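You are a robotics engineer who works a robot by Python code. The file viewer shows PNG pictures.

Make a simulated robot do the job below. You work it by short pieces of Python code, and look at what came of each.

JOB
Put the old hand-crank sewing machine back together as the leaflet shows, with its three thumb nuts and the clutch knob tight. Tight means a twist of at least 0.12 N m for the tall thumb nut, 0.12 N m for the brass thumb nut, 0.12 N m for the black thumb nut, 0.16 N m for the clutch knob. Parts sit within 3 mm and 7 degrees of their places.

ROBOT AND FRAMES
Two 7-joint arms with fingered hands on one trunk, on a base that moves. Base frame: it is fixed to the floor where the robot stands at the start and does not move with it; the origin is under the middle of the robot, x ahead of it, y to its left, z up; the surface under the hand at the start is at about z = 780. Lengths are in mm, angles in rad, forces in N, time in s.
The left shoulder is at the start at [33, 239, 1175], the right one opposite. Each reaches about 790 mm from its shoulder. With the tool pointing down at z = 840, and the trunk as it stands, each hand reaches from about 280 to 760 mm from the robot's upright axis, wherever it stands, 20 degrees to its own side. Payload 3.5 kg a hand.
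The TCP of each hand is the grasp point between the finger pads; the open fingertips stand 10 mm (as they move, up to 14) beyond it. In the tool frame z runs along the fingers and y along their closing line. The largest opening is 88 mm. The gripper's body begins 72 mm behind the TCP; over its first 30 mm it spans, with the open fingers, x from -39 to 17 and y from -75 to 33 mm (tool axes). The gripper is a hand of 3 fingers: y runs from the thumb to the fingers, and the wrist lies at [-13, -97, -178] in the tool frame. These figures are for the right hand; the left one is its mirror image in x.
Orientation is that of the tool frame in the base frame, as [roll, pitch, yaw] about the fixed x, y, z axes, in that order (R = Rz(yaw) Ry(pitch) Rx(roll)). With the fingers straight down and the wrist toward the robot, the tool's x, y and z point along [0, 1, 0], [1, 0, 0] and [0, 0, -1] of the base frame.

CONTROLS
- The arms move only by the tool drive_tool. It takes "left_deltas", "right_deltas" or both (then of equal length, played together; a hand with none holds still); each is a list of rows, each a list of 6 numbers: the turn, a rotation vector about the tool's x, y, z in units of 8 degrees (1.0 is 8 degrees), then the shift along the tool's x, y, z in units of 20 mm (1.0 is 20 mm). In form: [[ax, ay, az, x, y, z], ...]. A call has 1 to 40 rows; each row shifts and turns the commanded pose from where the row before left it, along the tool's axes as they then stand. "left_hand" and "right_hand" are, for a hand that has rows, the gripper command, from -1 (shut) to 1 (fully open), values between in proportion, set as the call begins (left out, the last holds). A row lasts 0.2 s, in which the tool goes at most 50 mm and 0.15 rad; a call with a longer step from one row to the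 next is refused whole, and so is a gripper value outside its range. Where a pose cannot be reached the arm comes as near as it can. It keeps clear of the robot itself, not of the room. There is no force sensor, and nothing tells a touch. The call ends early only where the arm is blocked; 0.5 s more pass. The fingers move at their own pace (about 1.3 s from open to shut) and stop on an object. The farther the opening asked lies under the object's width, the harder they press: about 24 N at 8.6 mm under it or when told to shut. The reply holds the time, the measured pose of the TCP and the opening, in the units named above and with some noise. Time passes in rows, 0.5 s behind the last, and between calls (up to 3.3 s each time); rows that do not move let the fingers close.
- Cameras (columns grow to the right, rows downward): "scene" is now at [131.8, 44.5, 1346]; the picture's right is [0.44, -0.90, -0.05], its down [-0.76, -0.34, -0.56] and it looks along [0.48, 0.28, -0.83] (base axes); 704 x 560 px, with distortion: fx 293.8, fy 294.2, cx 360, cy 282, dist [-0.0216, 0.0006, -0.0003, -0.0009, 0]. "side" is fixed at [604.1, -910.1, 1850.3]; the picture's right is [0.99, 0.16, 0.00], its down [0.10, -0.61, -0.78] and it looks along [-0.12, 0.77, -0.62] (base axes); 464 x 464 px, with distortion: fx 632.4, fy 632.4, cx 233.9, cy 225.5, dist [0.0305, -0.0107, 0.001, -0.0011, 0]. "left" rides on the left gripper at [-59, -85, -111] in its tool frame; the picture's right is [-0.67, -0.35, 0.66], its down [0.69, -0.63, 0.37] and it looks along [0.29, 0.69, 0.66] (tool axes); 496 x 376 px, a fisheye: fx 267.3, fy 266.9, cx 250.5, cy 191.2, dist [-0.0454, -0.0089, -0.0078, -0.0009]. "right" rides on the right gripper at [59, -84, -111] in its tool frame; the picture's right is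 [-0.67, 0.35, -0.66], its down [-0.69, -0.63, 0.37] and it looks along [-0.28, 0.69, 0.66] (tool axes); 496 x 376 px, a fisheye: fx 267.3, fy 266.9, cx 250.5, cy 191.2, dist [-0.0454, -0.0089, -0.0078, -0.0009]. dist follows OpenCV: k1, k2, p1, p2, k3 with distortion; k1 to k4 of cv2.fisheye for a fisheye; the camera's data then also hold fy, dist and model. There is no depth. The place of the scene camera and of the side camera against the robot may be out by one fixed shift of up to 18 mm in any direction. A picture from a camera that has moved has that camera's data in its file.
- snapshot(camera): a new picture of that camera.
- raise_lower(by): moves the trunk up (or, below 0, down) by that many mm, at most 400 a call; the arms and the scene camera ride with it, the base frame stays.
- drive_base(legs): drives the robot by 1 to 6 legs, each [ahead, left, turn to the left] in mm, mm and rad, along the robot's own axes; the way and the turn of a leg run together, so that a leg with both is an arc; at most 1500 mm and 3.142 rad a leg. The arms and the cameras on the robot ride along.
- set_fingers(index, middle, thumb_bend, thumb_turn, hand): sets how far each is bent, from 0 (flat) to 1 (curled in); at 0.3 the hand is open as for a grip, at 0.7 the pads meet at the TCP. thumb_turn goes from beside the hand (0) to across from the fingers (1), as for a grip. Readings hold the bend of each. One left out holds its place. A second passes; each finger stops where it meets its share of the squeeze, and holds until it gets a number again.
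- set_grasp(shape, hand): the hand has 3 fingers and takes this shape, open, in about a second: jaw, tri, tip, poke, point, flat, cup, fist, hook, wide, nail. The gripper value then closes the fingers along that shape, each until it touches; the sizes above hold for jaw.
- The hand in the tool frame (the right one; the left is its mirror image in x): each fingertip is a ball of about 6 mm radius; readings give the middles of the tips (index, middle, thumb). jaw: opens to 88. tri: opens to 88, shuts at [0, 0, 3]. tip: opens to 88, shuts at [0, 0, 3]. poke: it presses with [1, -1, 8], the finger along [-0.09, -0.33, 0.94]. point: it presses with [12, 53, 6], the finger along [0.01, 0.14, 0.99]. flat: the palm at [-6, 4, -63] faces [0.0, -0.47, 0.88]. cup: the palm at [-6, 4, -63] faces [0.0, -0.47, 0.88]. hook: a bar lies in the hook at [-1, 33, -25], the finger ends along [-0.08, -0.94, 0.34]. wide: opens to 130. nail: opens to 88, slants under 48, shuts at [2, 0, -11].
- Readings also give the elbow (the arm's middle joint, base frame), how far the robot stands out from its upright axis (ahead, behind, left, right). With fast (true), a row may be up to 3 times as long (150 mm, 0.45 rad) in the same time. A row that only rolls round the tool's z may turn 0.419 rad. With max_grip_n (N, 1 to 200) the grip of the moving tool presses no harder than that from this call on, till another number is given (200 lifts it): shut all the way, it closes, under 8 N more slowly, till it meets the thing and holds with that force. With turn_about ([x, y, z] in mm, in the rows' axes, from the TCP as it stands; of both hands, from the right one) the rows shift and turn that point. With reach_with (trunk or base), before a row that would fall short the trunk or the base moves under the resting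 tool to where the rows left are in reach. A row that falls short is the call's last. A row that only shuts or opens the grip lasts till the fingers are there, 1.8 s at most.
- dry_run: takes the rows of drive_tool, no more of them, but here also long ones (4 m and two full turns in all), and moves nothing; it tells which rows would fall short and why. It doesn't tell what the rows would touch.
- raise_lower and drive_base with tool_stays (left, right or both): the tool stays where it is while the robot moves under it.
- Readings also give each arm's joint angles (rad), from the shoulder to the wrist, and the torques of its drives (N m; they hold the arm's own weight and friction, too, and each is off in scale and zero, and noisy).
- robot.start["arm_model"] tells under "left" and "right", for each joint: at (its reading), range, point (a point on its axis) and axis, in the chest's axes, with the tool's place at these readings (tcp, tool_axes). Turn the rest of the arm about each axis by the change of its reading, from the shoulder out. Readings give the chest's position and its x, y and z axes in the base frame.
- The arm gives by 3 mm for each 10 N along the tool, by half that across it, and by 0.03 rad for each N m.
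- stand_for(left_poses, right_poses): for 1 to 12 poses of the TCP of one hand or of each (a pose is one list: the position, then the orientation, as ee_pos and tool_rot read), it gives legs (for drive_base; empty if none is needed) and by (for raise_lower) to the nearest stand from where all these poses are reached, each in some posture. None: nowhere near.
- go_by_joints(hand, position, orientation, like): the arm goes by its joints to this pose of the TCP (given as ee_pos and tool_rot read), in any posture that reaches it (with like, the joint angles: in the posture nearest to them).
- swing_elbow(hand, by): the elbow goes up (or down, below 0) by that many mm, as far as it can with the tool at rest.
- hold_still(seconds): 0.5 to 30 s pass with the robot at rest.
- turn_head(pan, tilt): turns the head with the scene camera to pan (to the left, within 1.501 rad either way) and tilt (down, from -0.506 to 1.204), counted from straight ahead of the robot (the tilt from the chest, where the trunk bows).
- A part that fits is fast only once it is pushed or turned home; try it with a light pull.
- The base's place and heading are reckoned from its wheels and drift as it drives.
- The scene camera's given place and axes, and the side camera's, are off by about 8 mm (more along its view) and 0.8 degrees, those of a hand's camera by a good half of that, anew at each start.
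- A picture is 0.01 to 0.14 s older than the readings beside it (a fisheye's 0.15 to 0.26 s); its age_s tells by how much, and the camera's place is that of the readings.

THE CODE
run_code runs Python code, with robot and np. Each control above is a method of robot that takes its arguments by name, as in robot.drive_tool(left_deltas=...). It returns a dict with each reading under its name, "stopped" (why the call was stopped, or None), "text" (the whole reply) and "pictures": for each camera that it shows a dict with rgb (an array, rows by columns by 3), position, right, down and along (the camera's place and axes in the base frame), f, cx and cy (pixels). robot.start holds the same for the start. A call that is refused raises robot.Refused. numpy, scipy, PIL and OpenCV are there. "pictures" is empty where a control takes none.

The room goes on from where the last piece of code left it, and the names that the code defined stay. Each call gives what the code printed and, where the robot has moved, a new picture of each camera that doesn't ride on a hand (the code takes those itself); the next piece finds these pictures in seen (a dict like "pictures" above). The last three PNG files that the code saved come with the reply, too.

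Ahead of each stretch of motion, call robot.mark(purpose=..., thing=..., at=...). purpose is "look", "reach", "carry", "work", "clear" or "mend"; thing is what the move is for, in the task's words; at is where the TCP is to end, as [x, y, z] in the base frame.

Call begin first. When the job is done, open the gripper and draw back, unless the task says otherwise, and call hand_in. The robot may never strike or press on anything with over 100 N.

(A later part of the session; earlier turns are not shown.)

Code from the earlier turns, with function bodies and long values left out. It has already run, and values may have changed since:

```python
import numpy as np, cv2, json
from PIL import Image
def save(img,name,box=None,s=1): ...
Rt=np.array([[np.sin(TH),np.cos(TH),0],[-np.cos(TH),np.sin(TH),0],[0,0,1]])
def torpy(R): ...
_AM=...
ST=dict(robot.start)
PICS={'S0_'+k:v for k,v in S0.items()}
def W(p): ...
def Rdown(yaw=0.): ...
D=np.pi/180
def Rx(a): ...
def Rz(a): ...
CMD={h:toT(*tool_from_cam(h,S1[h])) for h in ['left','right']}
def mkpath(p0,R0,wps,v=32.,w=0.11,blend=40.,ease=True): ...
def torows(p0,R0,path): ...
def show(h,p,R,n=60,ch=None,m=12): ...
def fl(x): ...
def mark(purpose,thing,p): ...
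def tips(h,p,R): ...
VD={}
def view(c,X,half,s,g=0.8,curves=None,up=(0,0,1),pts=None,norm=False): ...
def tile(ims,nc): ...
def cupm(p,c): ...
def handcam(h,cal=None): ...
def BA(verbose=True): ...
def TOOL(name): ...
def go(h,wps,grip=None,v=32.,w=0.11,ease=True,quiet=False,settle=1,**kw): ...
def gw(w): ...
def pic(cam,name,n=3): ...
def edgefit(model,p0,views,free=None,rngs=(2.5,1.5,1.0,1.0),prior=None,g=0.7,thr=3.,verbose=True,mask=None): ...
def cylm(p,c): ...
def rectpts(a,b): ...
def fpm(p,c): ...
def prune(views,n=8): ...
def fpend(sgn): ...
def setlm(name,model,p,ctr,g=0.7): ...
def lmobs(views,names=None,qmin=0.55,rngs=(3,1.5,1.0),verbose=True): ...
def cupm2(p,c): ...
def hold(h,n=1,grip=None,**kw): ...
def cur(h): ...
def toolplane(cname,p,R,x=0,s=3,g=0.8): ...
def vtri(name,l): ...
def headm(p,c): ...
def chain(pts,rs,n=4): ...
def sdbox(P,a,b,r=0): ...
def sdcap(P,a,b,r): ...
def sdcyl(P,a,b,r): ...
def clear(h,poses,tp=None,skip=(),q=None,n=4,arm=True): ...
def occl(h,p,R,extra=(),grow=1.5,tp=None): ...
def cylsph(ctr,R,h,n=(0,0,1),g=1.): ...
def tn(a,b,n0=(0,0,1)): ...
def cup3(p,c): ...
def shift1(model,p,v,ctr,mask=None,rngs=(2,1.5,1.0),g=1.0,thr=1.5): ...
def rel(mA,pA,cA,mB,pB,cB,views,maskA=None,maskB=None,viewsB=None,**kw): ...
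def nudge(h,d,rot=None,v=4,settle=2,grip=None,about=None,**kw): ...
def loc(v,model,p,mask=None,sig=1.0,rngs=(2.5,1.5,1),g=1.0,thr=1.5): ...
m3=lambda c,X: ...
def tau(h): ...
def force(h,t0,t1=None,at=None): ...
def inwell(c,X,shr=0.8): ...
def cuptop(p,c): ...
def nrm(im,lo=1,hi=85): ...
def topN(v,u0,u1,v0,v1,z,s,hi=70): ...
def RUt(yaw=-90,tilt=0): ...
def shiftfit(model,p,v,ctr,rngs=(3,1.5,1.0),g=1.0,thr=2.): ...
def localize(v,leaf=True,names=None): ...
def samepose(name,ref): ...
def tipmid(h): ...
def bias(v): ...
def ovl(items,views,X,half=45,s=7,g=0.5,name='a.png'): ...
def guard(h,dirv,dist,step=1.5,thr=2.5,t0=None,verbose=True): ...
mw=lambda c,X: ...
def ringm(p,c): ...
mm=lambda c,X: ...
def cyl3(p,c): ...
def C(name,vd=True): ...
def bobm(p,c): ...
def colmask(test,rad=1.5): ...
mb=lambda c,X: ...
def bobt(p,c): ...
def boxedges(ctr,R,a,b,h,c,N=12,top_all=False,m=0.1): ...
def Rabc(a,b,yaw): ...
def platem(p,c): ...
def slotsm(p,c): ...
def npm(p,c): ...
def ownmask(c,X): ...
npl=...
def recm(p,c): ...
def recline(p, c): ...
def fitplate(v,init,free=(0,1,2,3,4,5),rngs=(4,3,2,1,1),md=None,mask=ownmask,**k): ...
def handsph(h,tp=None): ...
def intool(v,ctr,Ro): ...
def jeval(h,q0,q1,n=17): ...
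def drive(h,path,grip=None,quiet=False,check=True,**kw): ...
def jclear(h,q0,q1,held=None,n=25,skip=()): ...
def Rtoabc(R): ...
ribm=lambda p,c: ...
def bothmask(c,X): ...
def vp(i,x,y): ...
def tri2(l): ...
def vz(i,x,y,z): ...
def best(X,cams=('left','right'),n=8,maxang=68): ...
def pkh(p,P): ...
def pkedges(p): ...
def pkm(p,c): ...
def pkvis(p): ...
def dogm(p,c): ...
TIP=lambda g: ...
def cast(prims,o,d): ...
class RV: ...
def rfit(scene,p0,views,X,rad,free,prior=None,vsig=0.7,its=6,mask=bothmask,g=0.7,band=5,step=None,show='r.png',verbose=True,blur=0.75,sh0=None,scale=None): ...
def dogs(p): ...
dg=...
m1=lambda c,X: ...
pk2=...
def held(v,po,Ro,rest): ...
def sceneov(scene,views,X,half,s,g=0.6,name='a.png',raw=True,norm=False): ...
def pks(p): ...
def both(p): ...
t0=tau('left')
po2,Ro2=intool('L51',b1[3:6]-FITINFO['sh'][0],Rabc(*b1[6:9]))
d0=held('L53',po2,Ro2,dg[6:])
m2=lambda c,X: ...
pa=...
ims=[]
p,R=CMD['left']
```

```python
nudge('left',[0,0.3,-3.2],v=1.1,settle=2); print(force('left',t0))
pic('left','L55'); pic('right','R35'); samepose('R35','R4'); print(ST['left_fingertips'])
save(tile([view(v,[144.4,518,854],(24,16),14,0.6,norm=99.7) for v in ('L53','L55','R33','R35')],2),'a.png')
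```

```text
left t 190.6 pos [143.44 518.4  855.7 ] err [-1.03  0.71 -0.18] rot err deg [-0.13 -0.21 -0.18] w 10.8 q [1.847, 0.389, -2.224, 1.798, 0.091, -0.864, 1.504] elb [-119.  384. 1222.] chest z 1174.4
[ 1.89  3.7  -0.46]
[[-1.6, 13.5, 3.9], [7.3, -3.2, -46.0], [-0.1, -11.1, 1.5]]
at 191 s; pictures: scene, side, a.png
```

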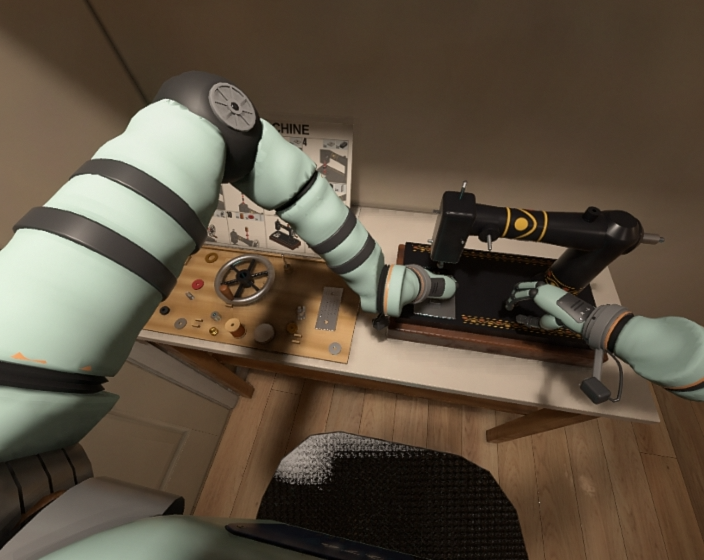

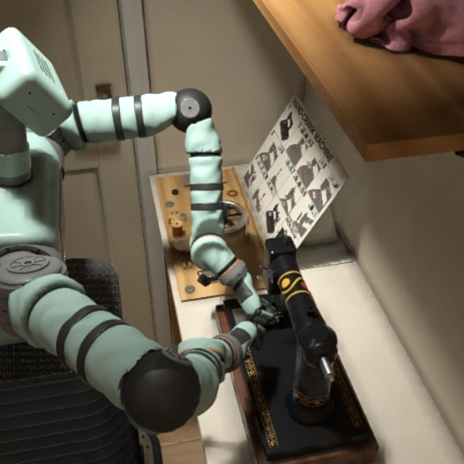

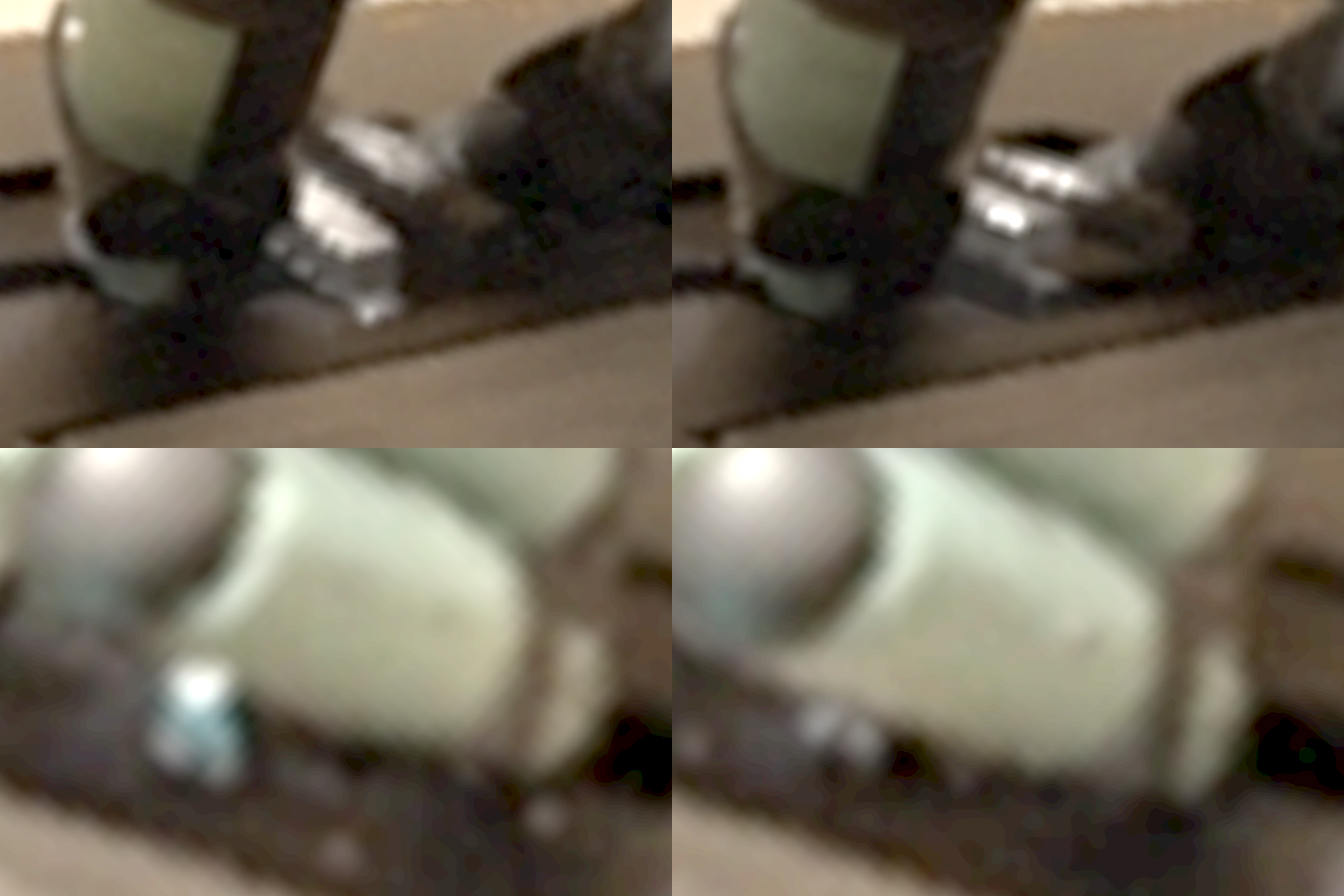

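```python
nudge('left',[0,2.2,-1.0],v=1.3,settle=1); print(force('left',t0))
p,R=CMD['left']; mark('clear','feed dog',p+[0,-28,26])
go('left',[(p+[0,0,0.8],None,0.3),(p+[0,-2,8],None,3),(p+[-3,-28,26],None,10)],grip=gw(24),settle=2,ease=False)
pic('left','L56'); pic('right','R36'); samepose('R36','R4'); print(ST['left_fingertips'])
d=dg.copy(); d[:6]=[144.4,521.6,844.7,0,0,-89.5]
sceneov(pks(pk2)+dogs(d),['L56','R36'],[144.4,521.6,853],(36,22),11,norm=99.5)
```

```text
left t 191.5 pos [145.41 518.52 854.2 ] err [ 0.94 -1.38 -0.68] rot err deg [-0.13 -0.21 -0.18] w 11.9 q [1.843, 0.384, -2.222, 1.789, 0.087, -0.857, 1.501] elb [-119.  390. 1219.] chest z 1174.4
[-0.73  0.12  1.13]
left t 194.9 pos [141.6  492.93 879.6 ] err [ 0.13  1.04 -1.28] rot err deg [-0.13 -0.13 -0.21] w 24.3 q [1.902, 0.431, -2.199, 1.944, 0.175, -0.955, 1.484] elb [-126.  383. 1241.] chest z 1174.4
[[0.1, 18.9, 3.7], [7.4, -2.2, -39.9], [-0.1, -18.9, 2.2]]
at 195 s; pictures: scene, side, a.png
```

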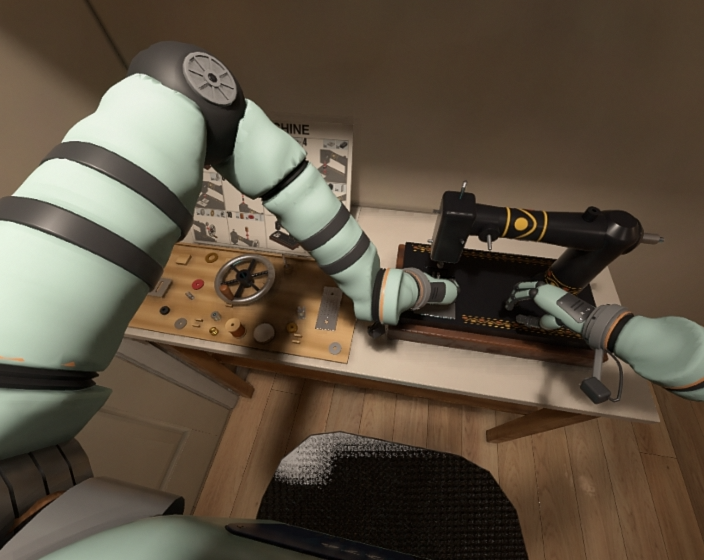

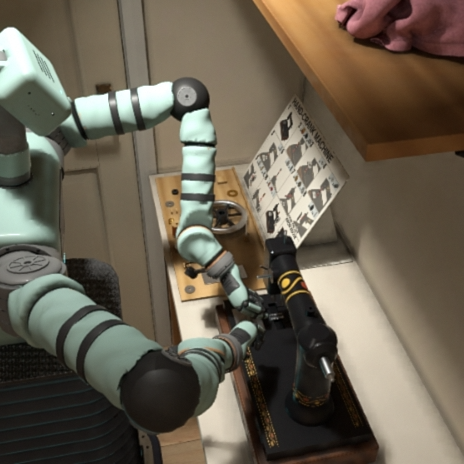

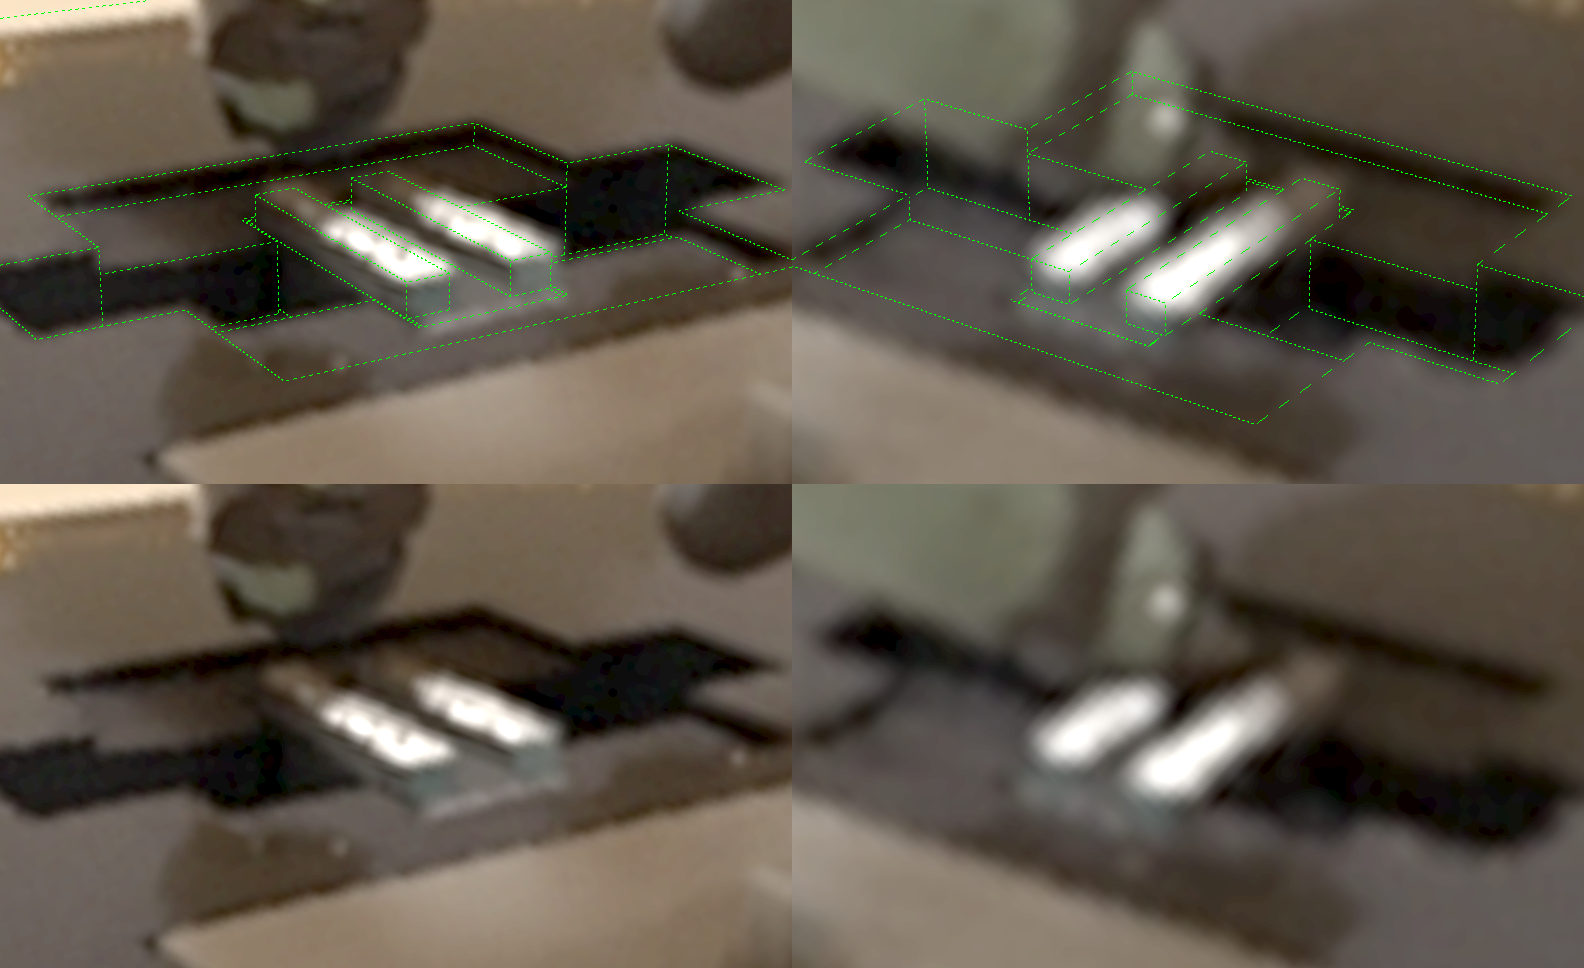

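```python
print(npl)
X=[-485.8,431.8,797]
b=best(X,n=12); print(b)
save(tile([view(k,X,45,4.5,0.7) for _,k,_,_ in b[:8]],4),'a.png')
import glob; print(sorted(glob.glob('*.png')))
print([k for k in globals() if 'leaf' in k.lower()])
```

```text
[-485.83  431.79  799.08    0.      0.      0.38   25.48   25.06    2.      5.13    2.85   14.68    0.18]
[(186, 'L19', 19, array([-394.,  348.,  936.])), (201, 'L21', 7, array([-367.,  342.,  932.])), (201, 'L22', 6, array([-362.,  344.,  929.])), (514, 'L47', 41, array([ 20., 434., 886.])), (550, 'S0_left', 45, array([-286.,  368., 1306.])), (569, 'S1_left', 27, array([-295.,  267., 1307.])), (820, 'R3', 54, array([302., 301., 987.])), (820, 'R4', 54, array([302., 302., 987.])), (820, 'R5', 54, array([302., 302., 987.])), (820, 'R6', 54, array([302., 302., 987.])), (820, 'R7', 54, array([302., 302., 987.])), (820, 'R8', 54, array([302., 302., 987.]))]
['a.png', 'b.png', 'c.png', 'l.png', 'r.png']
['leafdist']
at 195 s; pictures: a.png
```

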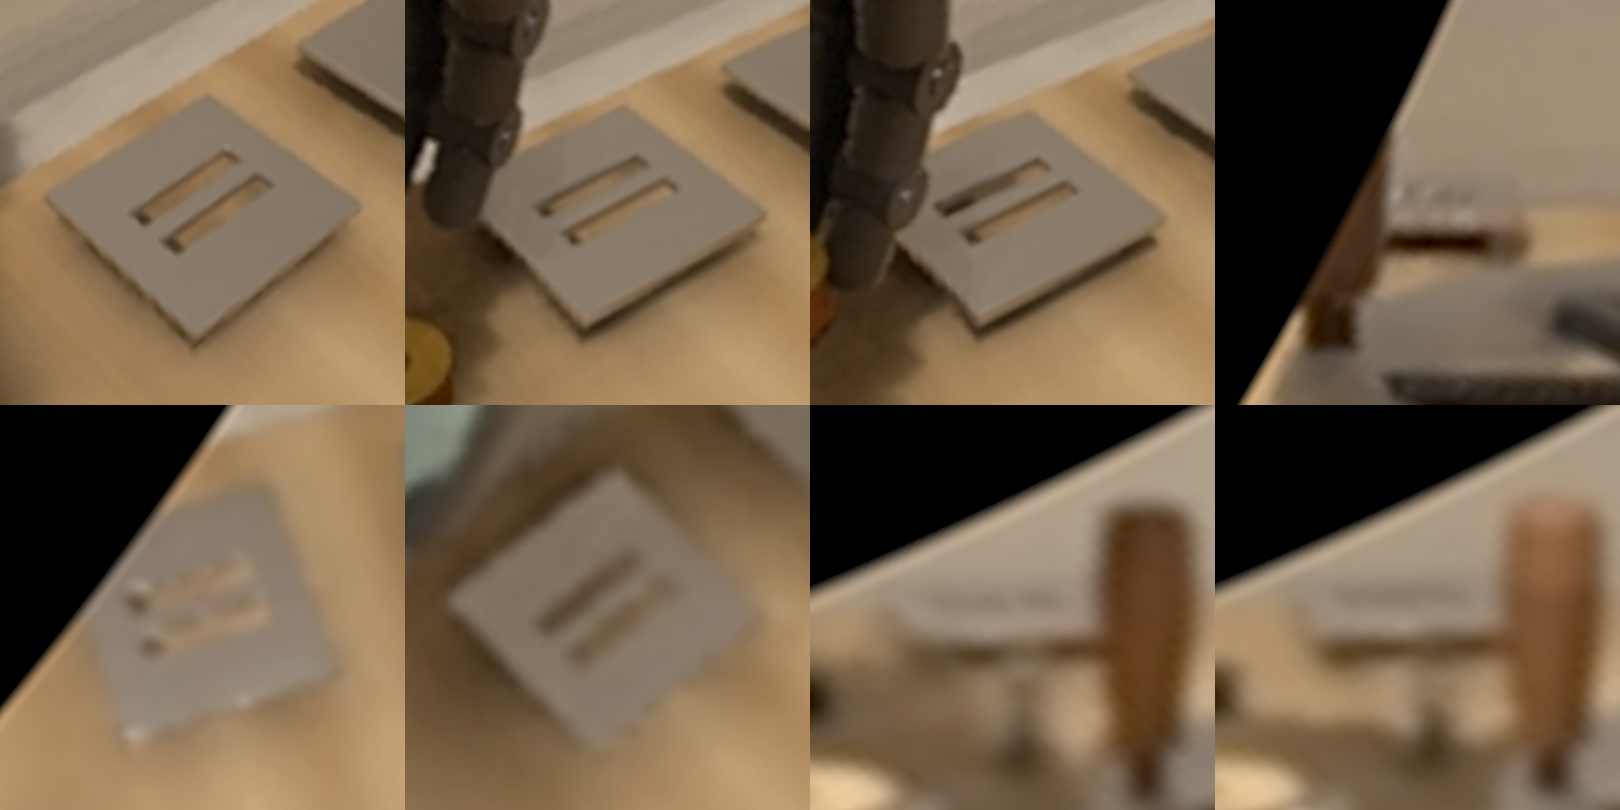

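```python
def nps(p,block=True):
    R=Rabc(*p[3:6]); o=np.array(p[:3]); a,b,t,sx,sw,sl=p[6:12]; P=[]
    def bx(x0,x1,y0,y1): P.append(('b',o+R@np.array([(x0+x1)/2,(y0+y1)/2,-t/2]),R,((x1-x0)/2+.001,(y1-y0)/2+.001,t/2),'np'))
    bx(-a,-sx-sw,-b,b); bx(sx+sw,a,-b,b); bx(-sx+sw,sx-sw,-b,b); bx(-a,a,sl,b); bx(-a,a,-b,-sl)
    if len(p)>12 and block: P.append(('b',o+R@np.array([0,0,-t-p[14]/2]),R,(p[12],p[13],p[14]/2),'blk'))
    return P
n0=np.r_[npl[:8],2.4,5.13,2.85,14.68,22,22,8]
n1=rfit(nps,n0,['L19','L21','L22'],[-485.8,431.8,797],42,[0,1,2,5,6,7,8,10,11,12,13,14],prior=[1,1,1,1,1,2,1,1,1,1,1,1,4,4,2],vsig=.7,blur=0.6,its=5,band=4,scale=6)
Rq=RUt(90,42); print(Rq)
for tl in (38,45):
    Rq=Rx(tl*D)@Rdown(90*D)
    show('left',[-485.8,429.5,800],Rq); show('left',[144.4,519.5,858],Rq)
```

```text
rfit [-485.53  431.01  799.05    0.      0.      0.58   24.94   24.74    2.4     5.13    2.71   14.7    22.72   22.85    7.9 ] 
  sd [0.38 0.38 0.38 0.04 0.04 0.04 0.05 0.03 0.04 0.06 0.07 0.09] last step 0.19 sig [np.float64(3.5), np.float64(5.6), np.float64(5.8)] sh [[-0.0, -0.4, 0.2], [-0.2, -0.2, -0.1], [0.1, 1.0, -0.0]]
[[-0.   -1.   -0.  ]
 [-0.74  0.   -0.67]
 [ 0.67  0.   -0.74]]
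left [-485.8, 429.5, 800]
   [-0.15  0.76  0.18  1.72  0.36 -1.17  2.29] mg 0.71 elb [-349.   27.  959.]
   [ 0.04  0.29  0.61  1.73  0.28 -1.17  1.66] mg 0.69 elb [-240.   68.  887.]
   [ 1.07 -0.04  1.99  1.75  0.2  -1.05  0.1 ] mg 0.36 elb [-107.  313.  985.]
   [ 0.63 -0.11  1.42  1.75  0.2  -1.1   0.7 ] mg 0.30 elb [-117.  220.  908.]
   [ 0.75  1.58 -1.58  1.76  0.38 -1.04 -2.72] mg 0.28 elb [-429.  156. 1172.]
   [ 1.37  1.47 -2.42  1.74  0.32 -1.01 -2.36] mg 0.15 elb [-404.  218. 1204.]
   [ 0.34 -0.    1.05  1.75  2.75  1.13 -2.66] mg 0.12 elb [-156.  150.  881.]
   [-0.1   1.28 -0.34  1.72  0.42 -1.11  2.93] mg 0.07 elb [-424.   62. 1074.]
   [ 0.87 -0.1   1.74  1.75  2.76  1.07  2.94] mg 0.07 elb [-104.  274.  946.]
   [ 1.44  0.29  2.53  1.73  0.23 -1.   -0.62] mg 0.03 elb [-163.  374. 1098.]
   [ 0.25  1.52 -0.93  1.74  0.41 -1.07 -2.97] mg 0.03 elb [-435.  114. 1138.]
   [1.45 0.29 2.54 1.73 2.83 1.   1.98] mg 0.03 elb [-164.  374. 1099.]
left [144.4, 519.5, 858]
   [ 2.04 -0.28 -2.39  1.12 -1.77  1.52 -0.11] mg 0.12 elb [  71.  312. 1205.]
   [ 1.24 -0.05 -1.3   1.13  1.54 -2.75 -2.01] mg 0.12 elb [ -34.  331. 1037.]
   [ 0.94 -0.21 -0.89  1.12  1.61  2.75 -1.64] mg 0.11 elb [-17. 275. 977.]
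   [ 1.66 -0.05 -1.84  1.14 -2.76  2.14 -0.46] mg 0.10 elb [  -2.  355. 1137.]
   [ 0.79 -0.35 -0.64  1.12  0.24 -2.48 -2.81] mg 0.05 elb [  8. 234. 960.]
   [ 1.41 -0.03 -1.52  1.14  2.82  2.52 -0.89] mg 0.04 elb [ -28.  348. 1077.]
   [ 2.12 -0.37 -2.52  1.11  2.4  -1.38 -2.46] mg 0.03 elb [  91.  292. 1210.]
left [-485.8, 429.5, 800]
   [ 0.8   1.56 -1.71  1.75  0.21 -1.09 -2.45] mg 0.55 elb [-427.  161. 1168.]
   [ 0.25  0.    1.    1.74  0.3  -1.    1.13] mg 0.41 elb [-160.  126.  875.]
   [ 0.74 -0.12  1.63  1.75  0.37 -1.04  0.45] mg 0.28 elb [-106.  243.  923.]
   [ 1.25  0.1   2.32  1.74  0.4  -1.11 -0.27] mg 0.25 elb [-131.  347. 1032.]
   [ 1.33  1.43 -2.45  1.73  0.21 -1.12 -2.11] mg 0.12 elb [-403.  223. 1195.]
   [ 0.74  1.57 -1.63  1.75  2.76  1.08  0.07] mg 0.10 elb [-429.  156. 1165.]
   [ 0.    1.4  -0.62  1.73  2.8   1.05 -0.38] mg 0.06 elb [-432.   81. 1104.]
   [-0.    1.4  -0.61  1.73  0.23 -1.05 -2.96] mg 0.04 elb [-432.   80. 1103.]
   [-0.17  1.17 -0.24  1.72  0.22 -1.03  2.97] mg 0.03 elb [-413.   41. 1049.]
   [ 1.39  1.4  -2.54  1.73  2.74  1.12  0.48] mg 0.03 elb [-397.  233. 1197.]
   [-0.17  0.65  0.25  1.72  2.83  1.   -1.43] mg 0.03 elb [-327.   15.  941.]
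left [144.4, 519.5, 858]
   [ 1.29 -0.04 -1.43  1.16  2.41  2.68 -1.03] mg 0.18 elb [ -33.  336. 1046.]
   [ 1.23 -0.05 -1.36  1.16  1.48 -2.75 -1.92] mg 0.12 elb [ -35.  328. 1033.]
   [ 0.79 -0.29 -0.78  1.14  0.31 -2.5  -2.65] mg 0.12 elb [ -7. 241. 955.]
   [ 0.71 -0.37 -0.65  1.14  1.39  2.34 -1.45] mg 0.03 elb [  9. 218. 949.]
   [ 2.09 -0.37 -2.49  1.14 -1.71  1.46  0.04] mg 0.03 elb [  90.  294. 1201.]
at 195 s; pictures: r.png
```

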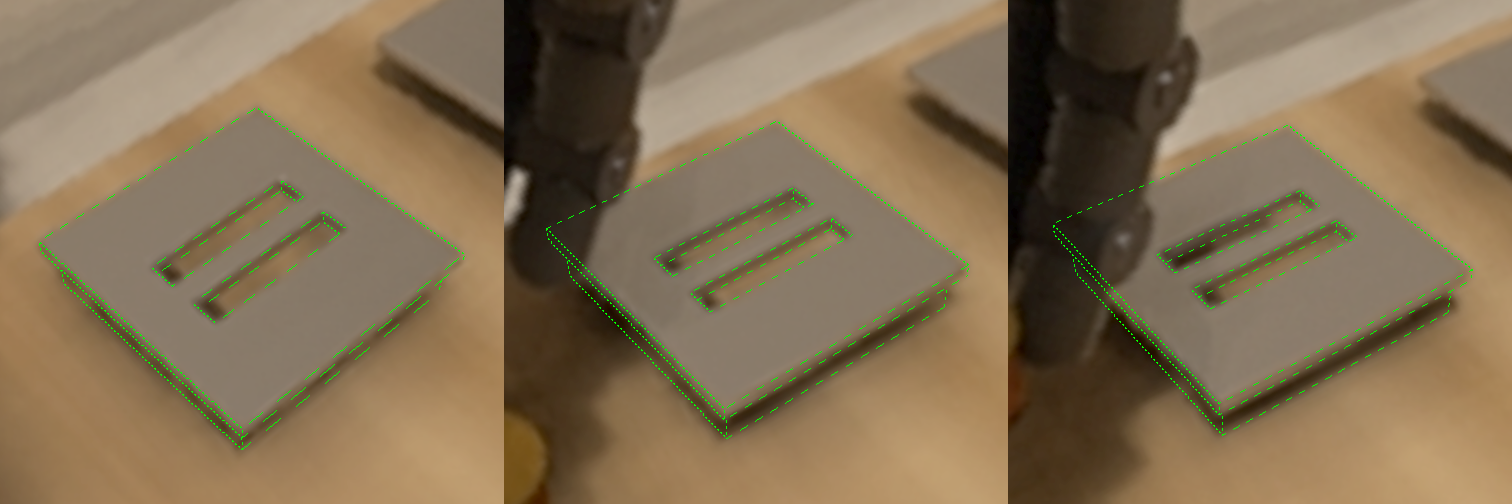

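```python
print(ST['trunk travel left (down, up)'],ST['stands out'],ST['chest position'],ST['chest axes']); print(_AM['left']['rng'].T)
def so(h,poses):
    r=robot.stand_for(**{h+'_poses':[fl(W(p))+fl(torpy(Rt@R)) for p,R in poses]}); print({k:v for k,v in r.items() if k in('legs','by')}, r['text'][:300])
pN=np.array([-485.5,431.0,797.8]); pP=np.array([144.4,521.6,856])
for yaw in (180,160,140,120,90):
    for tl in (44,):
        R=Rz(yaw*D)@RUt(-90,tl); print(yaw,tl); show('left',pN-3*R[:,2],R,m=4)
R=Rz(180*D)@RUt(-90,44); so('left',[(pN,R),(pP,RUt(-90,44))])
R=Rx(40*D)@Rdown(90*D); so('right',[(pN,R),(pP,R)]); so('left',[(pN,R),(pP,R)])
for tl in (40,44,48): clear('left',[(pP-3*RUt(-90,tl)[:,2]+[0,0,dz],RUt(-90,tl)) for dz in(0,6)],TIP(61),skip=('bed','wood'))
```

```text
[-250.0, 205.0] [485.0, 244.0, 301.0, 561.0] [60.8, -84.4, 1174.4] [[0.9306, 0.3476, -0.1147], [-0.3497, 0.9368, 0.0012], [0.1078, 0.039, 0.9934]]
[[-1.15 -0.4  -2.57  0.03 -2.86 -2.86 -3.  ]
 [ 2.97  2.57  2.57  2.51  2.86  2.86  3.  ]]
180 44
left [-485.5   433.08  799.96]
   [ 1.05  0.37  1.44  0.52 -1.27 -1.74  1.32] mg 0.49 elb [-226.  329. 1028.]
   [ 1.14  0.87 -1.79  0.52  1.97 -1.9   1.92] mg 0.49 elb [-303.  316. 1084.]
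   [ 0.94  0.42  0.94  0.52 -0.67 -1.93  1.41] mg 0.48 elb [-241.  313. 1014.]
   [ 0.9   0.81 -0.76  0.52  1.22 -2.19  1.93] mg 0.48 elb [-304.  295. 1045.]
160 44
left [-484.79  432.96  799.96]
   [ 0.97  1.1  -1.39  1.06  1.49 -1.95  1.97] mg 0.92 elb [-360.  268. 1096.]
   [ 0.59  0.42  0.37  1.04 -0.07 -2.03  1.21] mg 0.83 elb [-252.  239.  946.]
   [ 0.56  0.74 -0.2   1.04  0.68 -2.24  1.64] mg 0.62 elb [-318.  226.  984.]
   [ 0.83  0.13  1.09  1.06 -0.98 -1.53  0.79] mg 0.53 elb [-169.  289.  960.]
140 44
left [-484.16  432.6   799.96]
   [ 0.36  0.55  0.13  1.35  0.17 -1.92  1.05] mg 0.94 elb [-290.  174.  932.]
   [ 0.49  1.04 -0.62  1.36  0.89 -2.01  1.63] mg 0.86 elb [-378.  189. 1030.]
   [ 1.16  1.23 -1.8   1.38  1.31 -1.62  1.92] mg 0.76 elb [-376.  263. 1144.]
   [ 0.62  0.04  0.91  1.37 -0.73 -1.35  0.37] mg 0.44 elb [-153.  237.  918.]
120 44
left [-483.7   432.04  799.96]
   [ 0.19  0.88 -0.19  1.57  0.44 -1.71  1.07] mg 0.94 elb [-364.  122.  979.]
   [ 0.28  0.24  0.5   1.58 -0.19 -1.41  0.29] mg 0.64 elb [-217.  148.  891.]
   [ 0.71 -0.14  1.24  1.6  -0.61 -0.91 -0.43] mg 0.26 elb [-99. 243. 924.]
   [ 1.13 -0.16  1.84  1.6  -0.67 -0.53 -1.02] mg 0.25 elb [-70. 317. 999.]
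90 44
left [-483.42  431.    799.96]
   [-0.03  1.17 -0.29  1.72  0.32 -1.08  0.83] mg 0.79 elb [-412.   71. 1045.]
   [ 0.01  0.43  0.4   1.73  0.28 -1.09 -0.16] mg 0.79 elb [-275.   65.  902.]
   [ 0.36  1.48 -0.98  1.75  0.32 -1.06  1.33] mg 0.77 elb [-431.  130. 1129.]
   [ 0.81  1.54 -1.58  1.76  0.29 -1.06  1.59] mg 0.76 elb [-425.  170. 1166.]
{'legs': [], 'by': -200.0} legs: []
by: -200.0
{'legs': [[75.0, 375.0, 0.0]], 'by': 0.0} legs: [[75.0, 375.0, 0.0]]
by: 0.0
{'legs': [], 'by': -100.0} legs: []
by: -100.0
clear: [('head', (0.4, 'palm', 1)), ('nbar', (4.7, 'middle', 1)), ('pbar', (14.8, 'middle', 1)), ('pinlo', (27.6, 'palm', 1))] | IK fail [] q end [ 1.86  0.45 -2.19  1.77  0.05 -0.64  1.5 ] mg 0.37
clear: [('head', (6.3, 'palm', 1)), ('nbar', (7.7, 'middle', 1)), ('pbar', (16.3, 'middle', 1)), ('srib', (28.9, 'thumb', 0))] | IK fail [] q end [ 1.84  0.44 -2.19  1.79  0.05 -0.75  1.5 ] mg 0.37
clear: [('nbar', (10.7, 'middle', 1)), ('head', (12.3, 'palm', 1)), ('pbar', (17.8, 'middle', 1)), ('srib', (25.3, 'thumb', 0))] | IK fail [] q end [ 1.82  0.43 -2.2   1.81  0.05 -0.85  1.5 ] mg 0.37
at 195 s; pictures: scene, side
```

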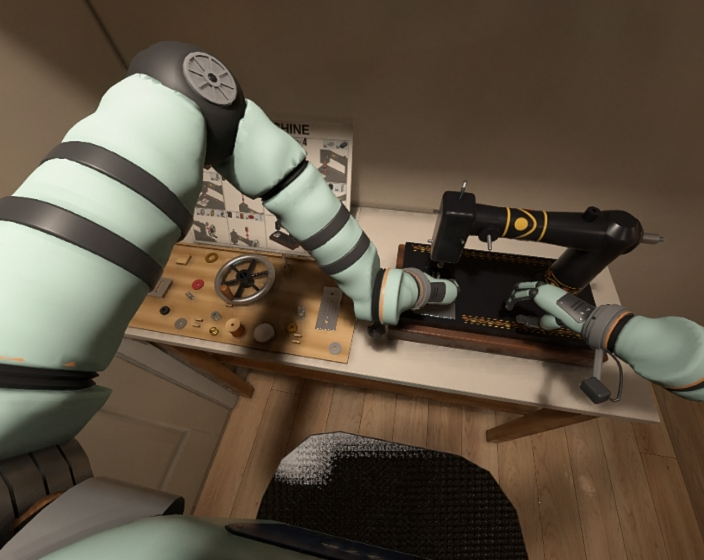

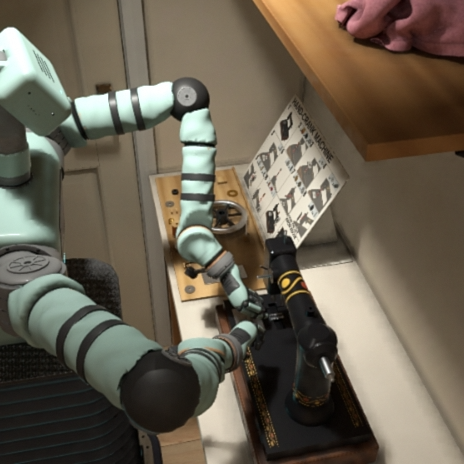

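```python
Rp=Rz(0.5*D)@RUt(-90,44); Rk=Rz(180.1*D)@Rp
pq=pN-3*Rk[:,2]
p,R=CMD['left']
wp=[([70,470,900],Rz(15*D)@Rp),([-170,440,925],Rz(85*D)@Rp),([-400,425,890],Rz(150*D)@Rp),(pq+[4,0,35],Rk,16),(pq+[0,0,14],Rk,8)]
path=mkpath(p,R,wp,v=42,w=0.14); print(len(path))
clear('left',path+[(pq,Rk)],TIP(72),n=8)
rows=torows(p,R,path+[(pq,Rk)]); print(robot.dry_run(left_deltas=rows)['text'])
```

```text
30
clear: [('tray', (3.4, 'index', 30)), ('table', (8.4, 'index', 30)), ('bed', (20.5, 'index', 0)), ('nbar', (21.4, 'index', 1)), ('wallL', (23.9, 'index', 29)), ('head', (24.3, 'middle', 2)), ('leaflet', (24.6, 'camera', 30)), ('srib', (29.1, 'index', 1))] | IK fail [] q end [ 1.21  0.84 -2.12  0.49  2.22 -1.8   1.87] mg 0.17
every row is in reach
left fingertips at the last pose, as now bent (base frame): [[226.0, 624.0, 797.0], [257.0, 612.0, 833.0], [241.0, 589.0, 798.0]]
at 195 s; pictures: scene, side
```

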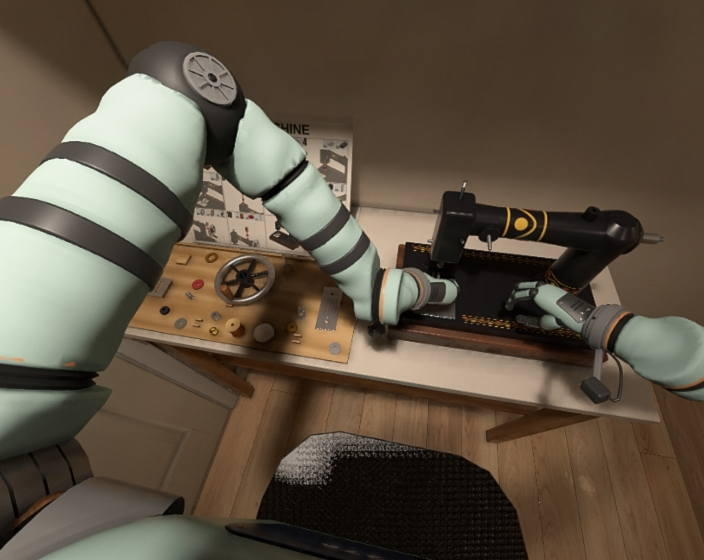

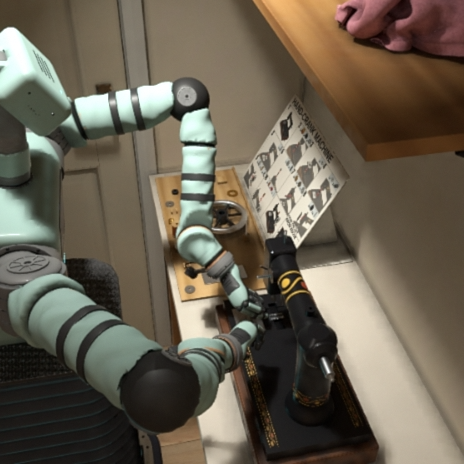

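```python
mark('reach','needle plate',pq)
drive('left',path+[path[-1]]*2,grip=gw(58),max_grip_n=4)
pic('left','L57'); print(ST['left_fingertips'],tips('left',*TOOL('L57')),bias('L57'))
save(C('L57')['rgb'],'a.png',s=2)
n2=rfit(nps,n1,['L57'],[-485.8,431.8,797],42,[0,1,2,5],prior=[2,2,2,1,1,2]+[1]*9,vsig=0,blur=0.6,its=7,band=4,scale=10)
```

```text
left t 202.0 pos [-485.96  433.36  813.4 ] err [-0.44  0.27 -0.56] rot err deg [ 0.06 -0.11 -0.06] w 57.5 q [1.265, 0.929, -2.061, 0.661, 2.155, -1.843, 1.957] elb [-314.  321. 1116.] chest z 1173.4
[[0.0, 34.3, 2.9], [7.4, -2.2, -39.9], [0.1, -36.2, 1.7]] [[-521.95  431.72  811.14]
 [-485.73  456.39  847.18]
 [-451.46  433.13  812.18]] [-2.15  0.97 -0.67]
rfit [-486.62  430.8   797.51    0.      0.      0.53   24.94   24.74    2.4     5.13    2.71   14.7    22.72   22.85    7.9 ] 
  sd [0.09 0.13 0.07 0.11] last step 0.19 sig [np.float64(7.2)] sh
at 202 s; pictures: scene, side, a.png, r.png
```

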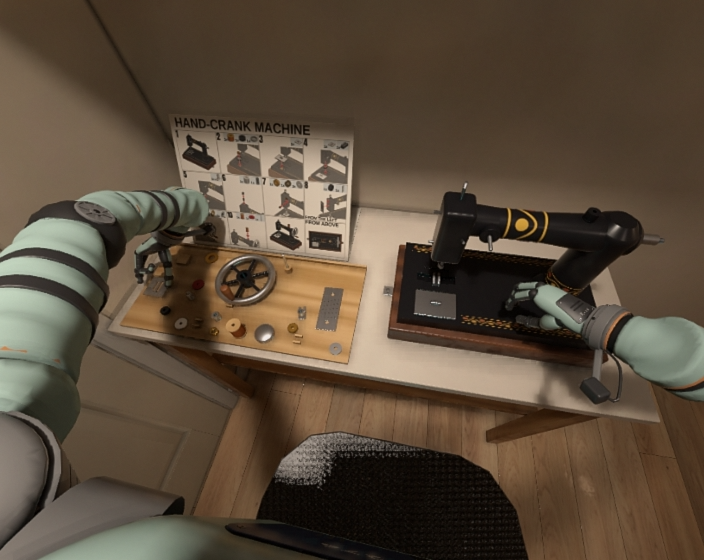

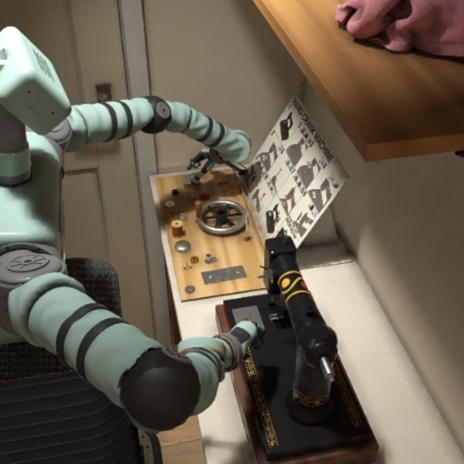

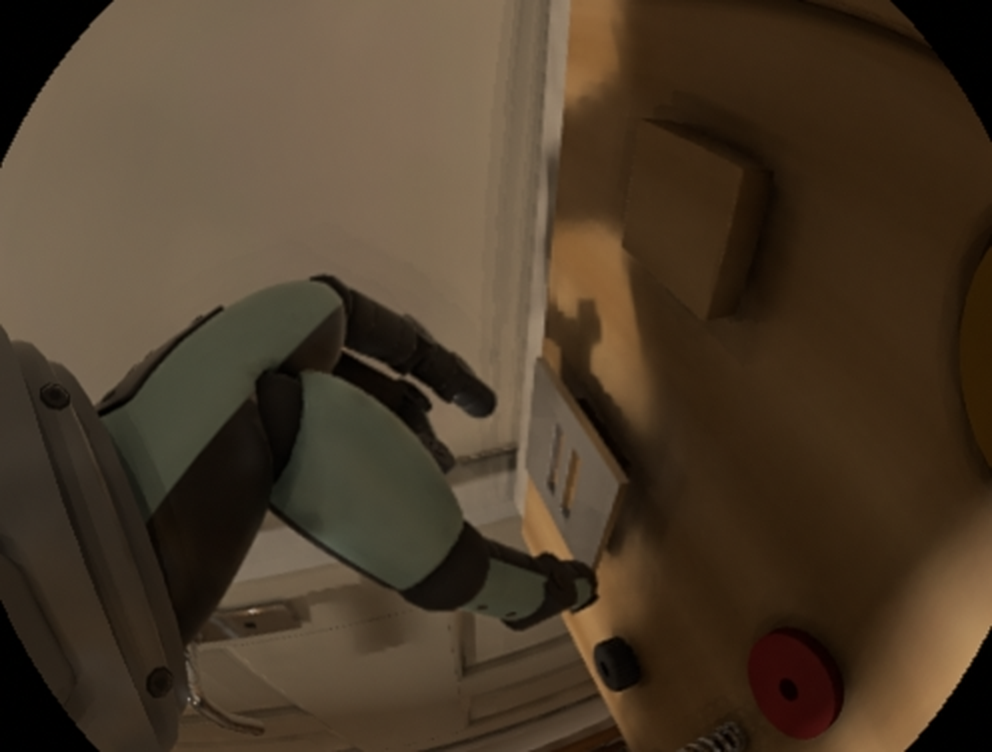

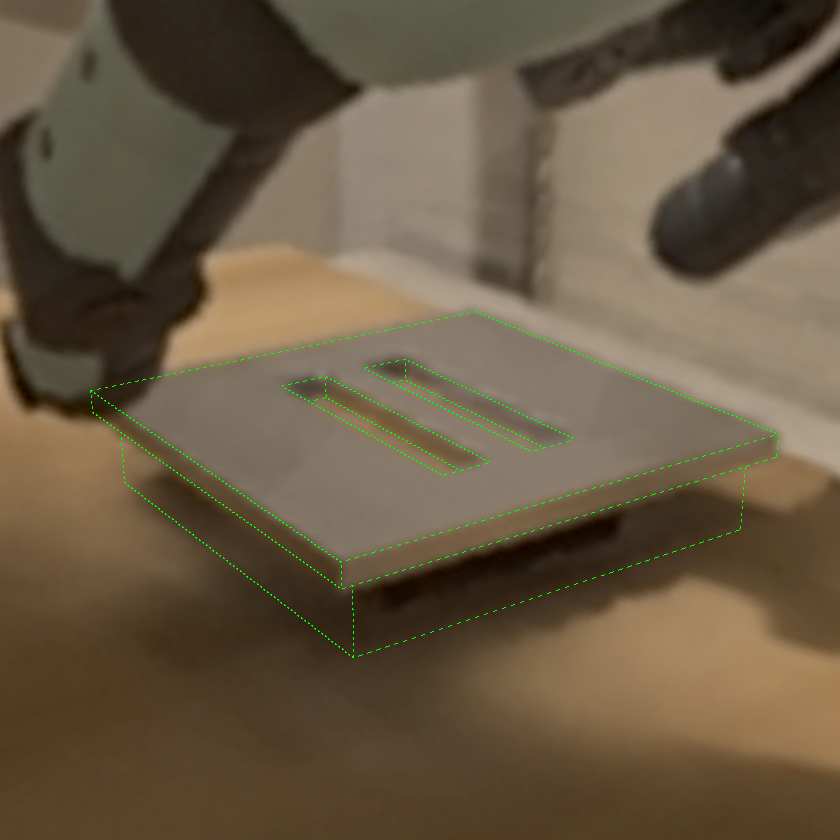

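```python
t0=tau('left')
nudge('left',[0.1,-1.6,-15.5],rot=[0,0.85,0],v=4,settle=2); print(force('left',t0))
pic('left','L58'); T_=tips('left',*TOOL('L58')); print(ST['left_fingertips'],T_)
n3=rfit(lambda p:nps(p,False),n2,['L58'],[-485.8,431.8,797],42,[0,1,2,5],prior=[2,2,2,1,1,2]+[1]*9,vsig=0,blur=0.6,its=7,band=3,show=None)
sceneov(nps(n3,False)+[('s',T_[0],None,6,'i'),('s',T_[2],None,6,'t')],['L58'],n3[:3],(46,24),14,g=0.7)
```

```text
left t 203.2 pos [-485.63  430.24  797.  ] err [-0.21 -1.24 -1.46] rot err deg [0.09 0.08 0.02] w 57.5 q [1.22, 0.883, -2.054, 0.599, 2.142, -1.824, 1.951] elb [-305.  318. 1101.] chest z 1173.4
[ 0.67 -0.28  0.48]
[[0.0, 34.3, 2.9], [7.4, -2.2, -39.9], [0.1, -36.2, 1.7]] [[-519.22  428.57  794.82]
 [-482.4   453.27  830.21]
 [-448.73  430.03  794.63]]
rfit [-485.44  431.67  797.76    0.      0.      1.56   24.94   24.74    2.4     5.13    2.71   14.7    22.72   22.85    7.9 ] 
  sd [0.13 0.15 0.06 0.16] last step 0.10 sig [np.float64(9.2)] sh
at 203 s; pictures: scene, side, a.png
```

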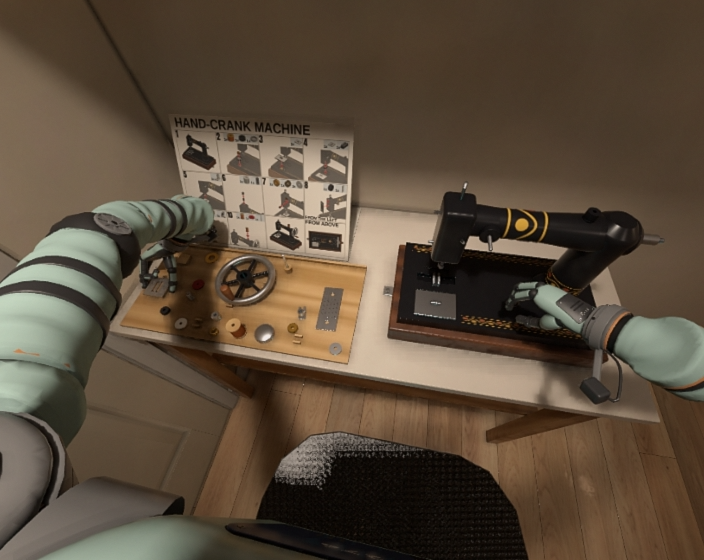

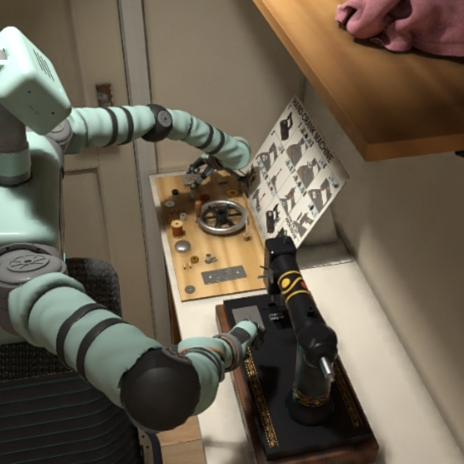

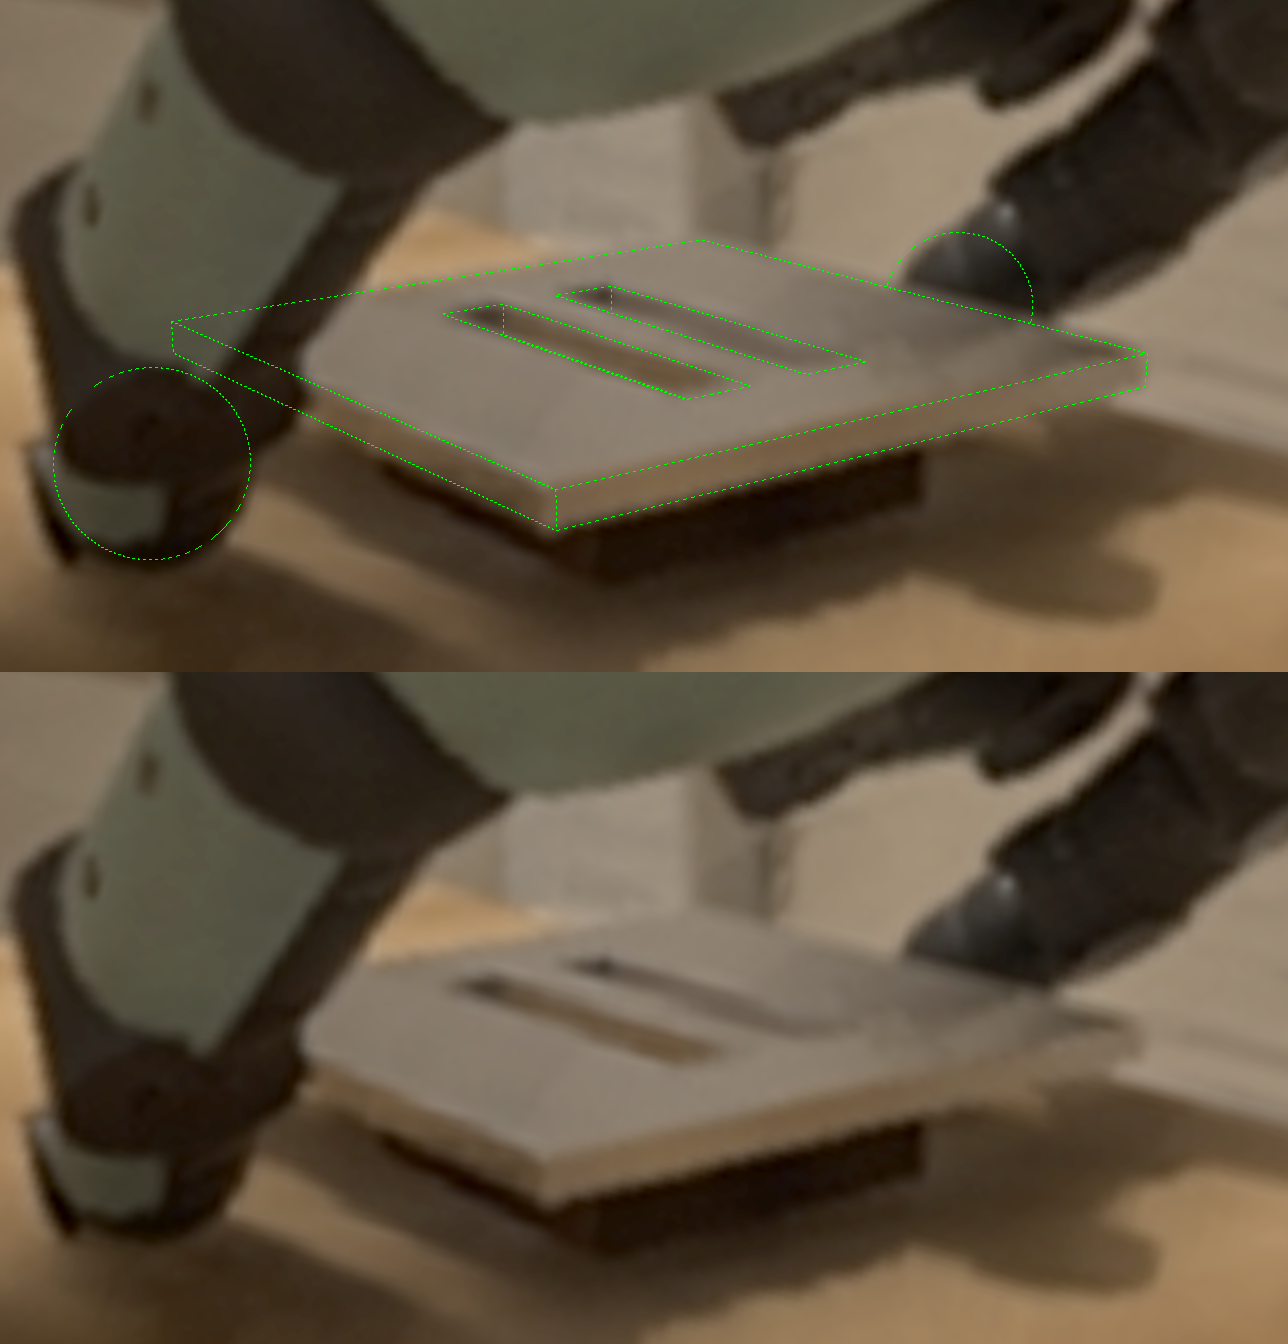

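```python
nudge('left',[-0.9,1.8,1.2],v=2.5,settle=1,quiet=True)
hold('left',5,grip=-1,max_grip_n=4)
print(ST['left_fingertips'],force('left',t0))
pic('left','L59'); T_=tips('left',*TOOL('L59')); print(T_)
n4=rfit(lambda p:nps(p,False),n3,['L59'],[-485.8,431.8,797],42,[0,1,2,3,4,5],prior=[2,2,2,2,2,2]+[1]*9,vsig=0,blur=0.6,its=7,band=3,show=None)
sceneov(nps(n4,False)+[('s',T_[0],None,5.5,'i'),('s',T_[2],None,5.5,'t')],['L59'],n4[:3],(46,24),14,g=0.7)
```

```text
left t 205.7 pos [-485.9   434.08  799.9 ] err [0.42 0.8  0.24] rot err deg [ 0.1  -0.04  0.03] w 46.0 q [1.218, 0.867, -2.049, 0.562, 2.147, -1.833, 1.934] elb [-302.  323. 1094.] chest z 1173.4
[[-0.5, 28.2, 3.7], [6.7, -3.3, -46.3], [-0.4, -30.0, 2.3]] [0.1  0.24 0.42]
[[-513.56  431.94  795.45]
 [-481.84  461.75  836.07]
 [-455.36  433.54  795.71]]
rfit [-484.38  431.66  797.43   -0.77   -0.25    2.27   24.94   24.74    2.4     5.13    2.71   14.7    22.72   22.85    7.9 ] 
  sd [0.17 0.26 0.08 0.2  0.14 0.22] last step 0.14 sig [np.float64(11.1)] sh
at 206 s; pictures: scene, side, a.png
```

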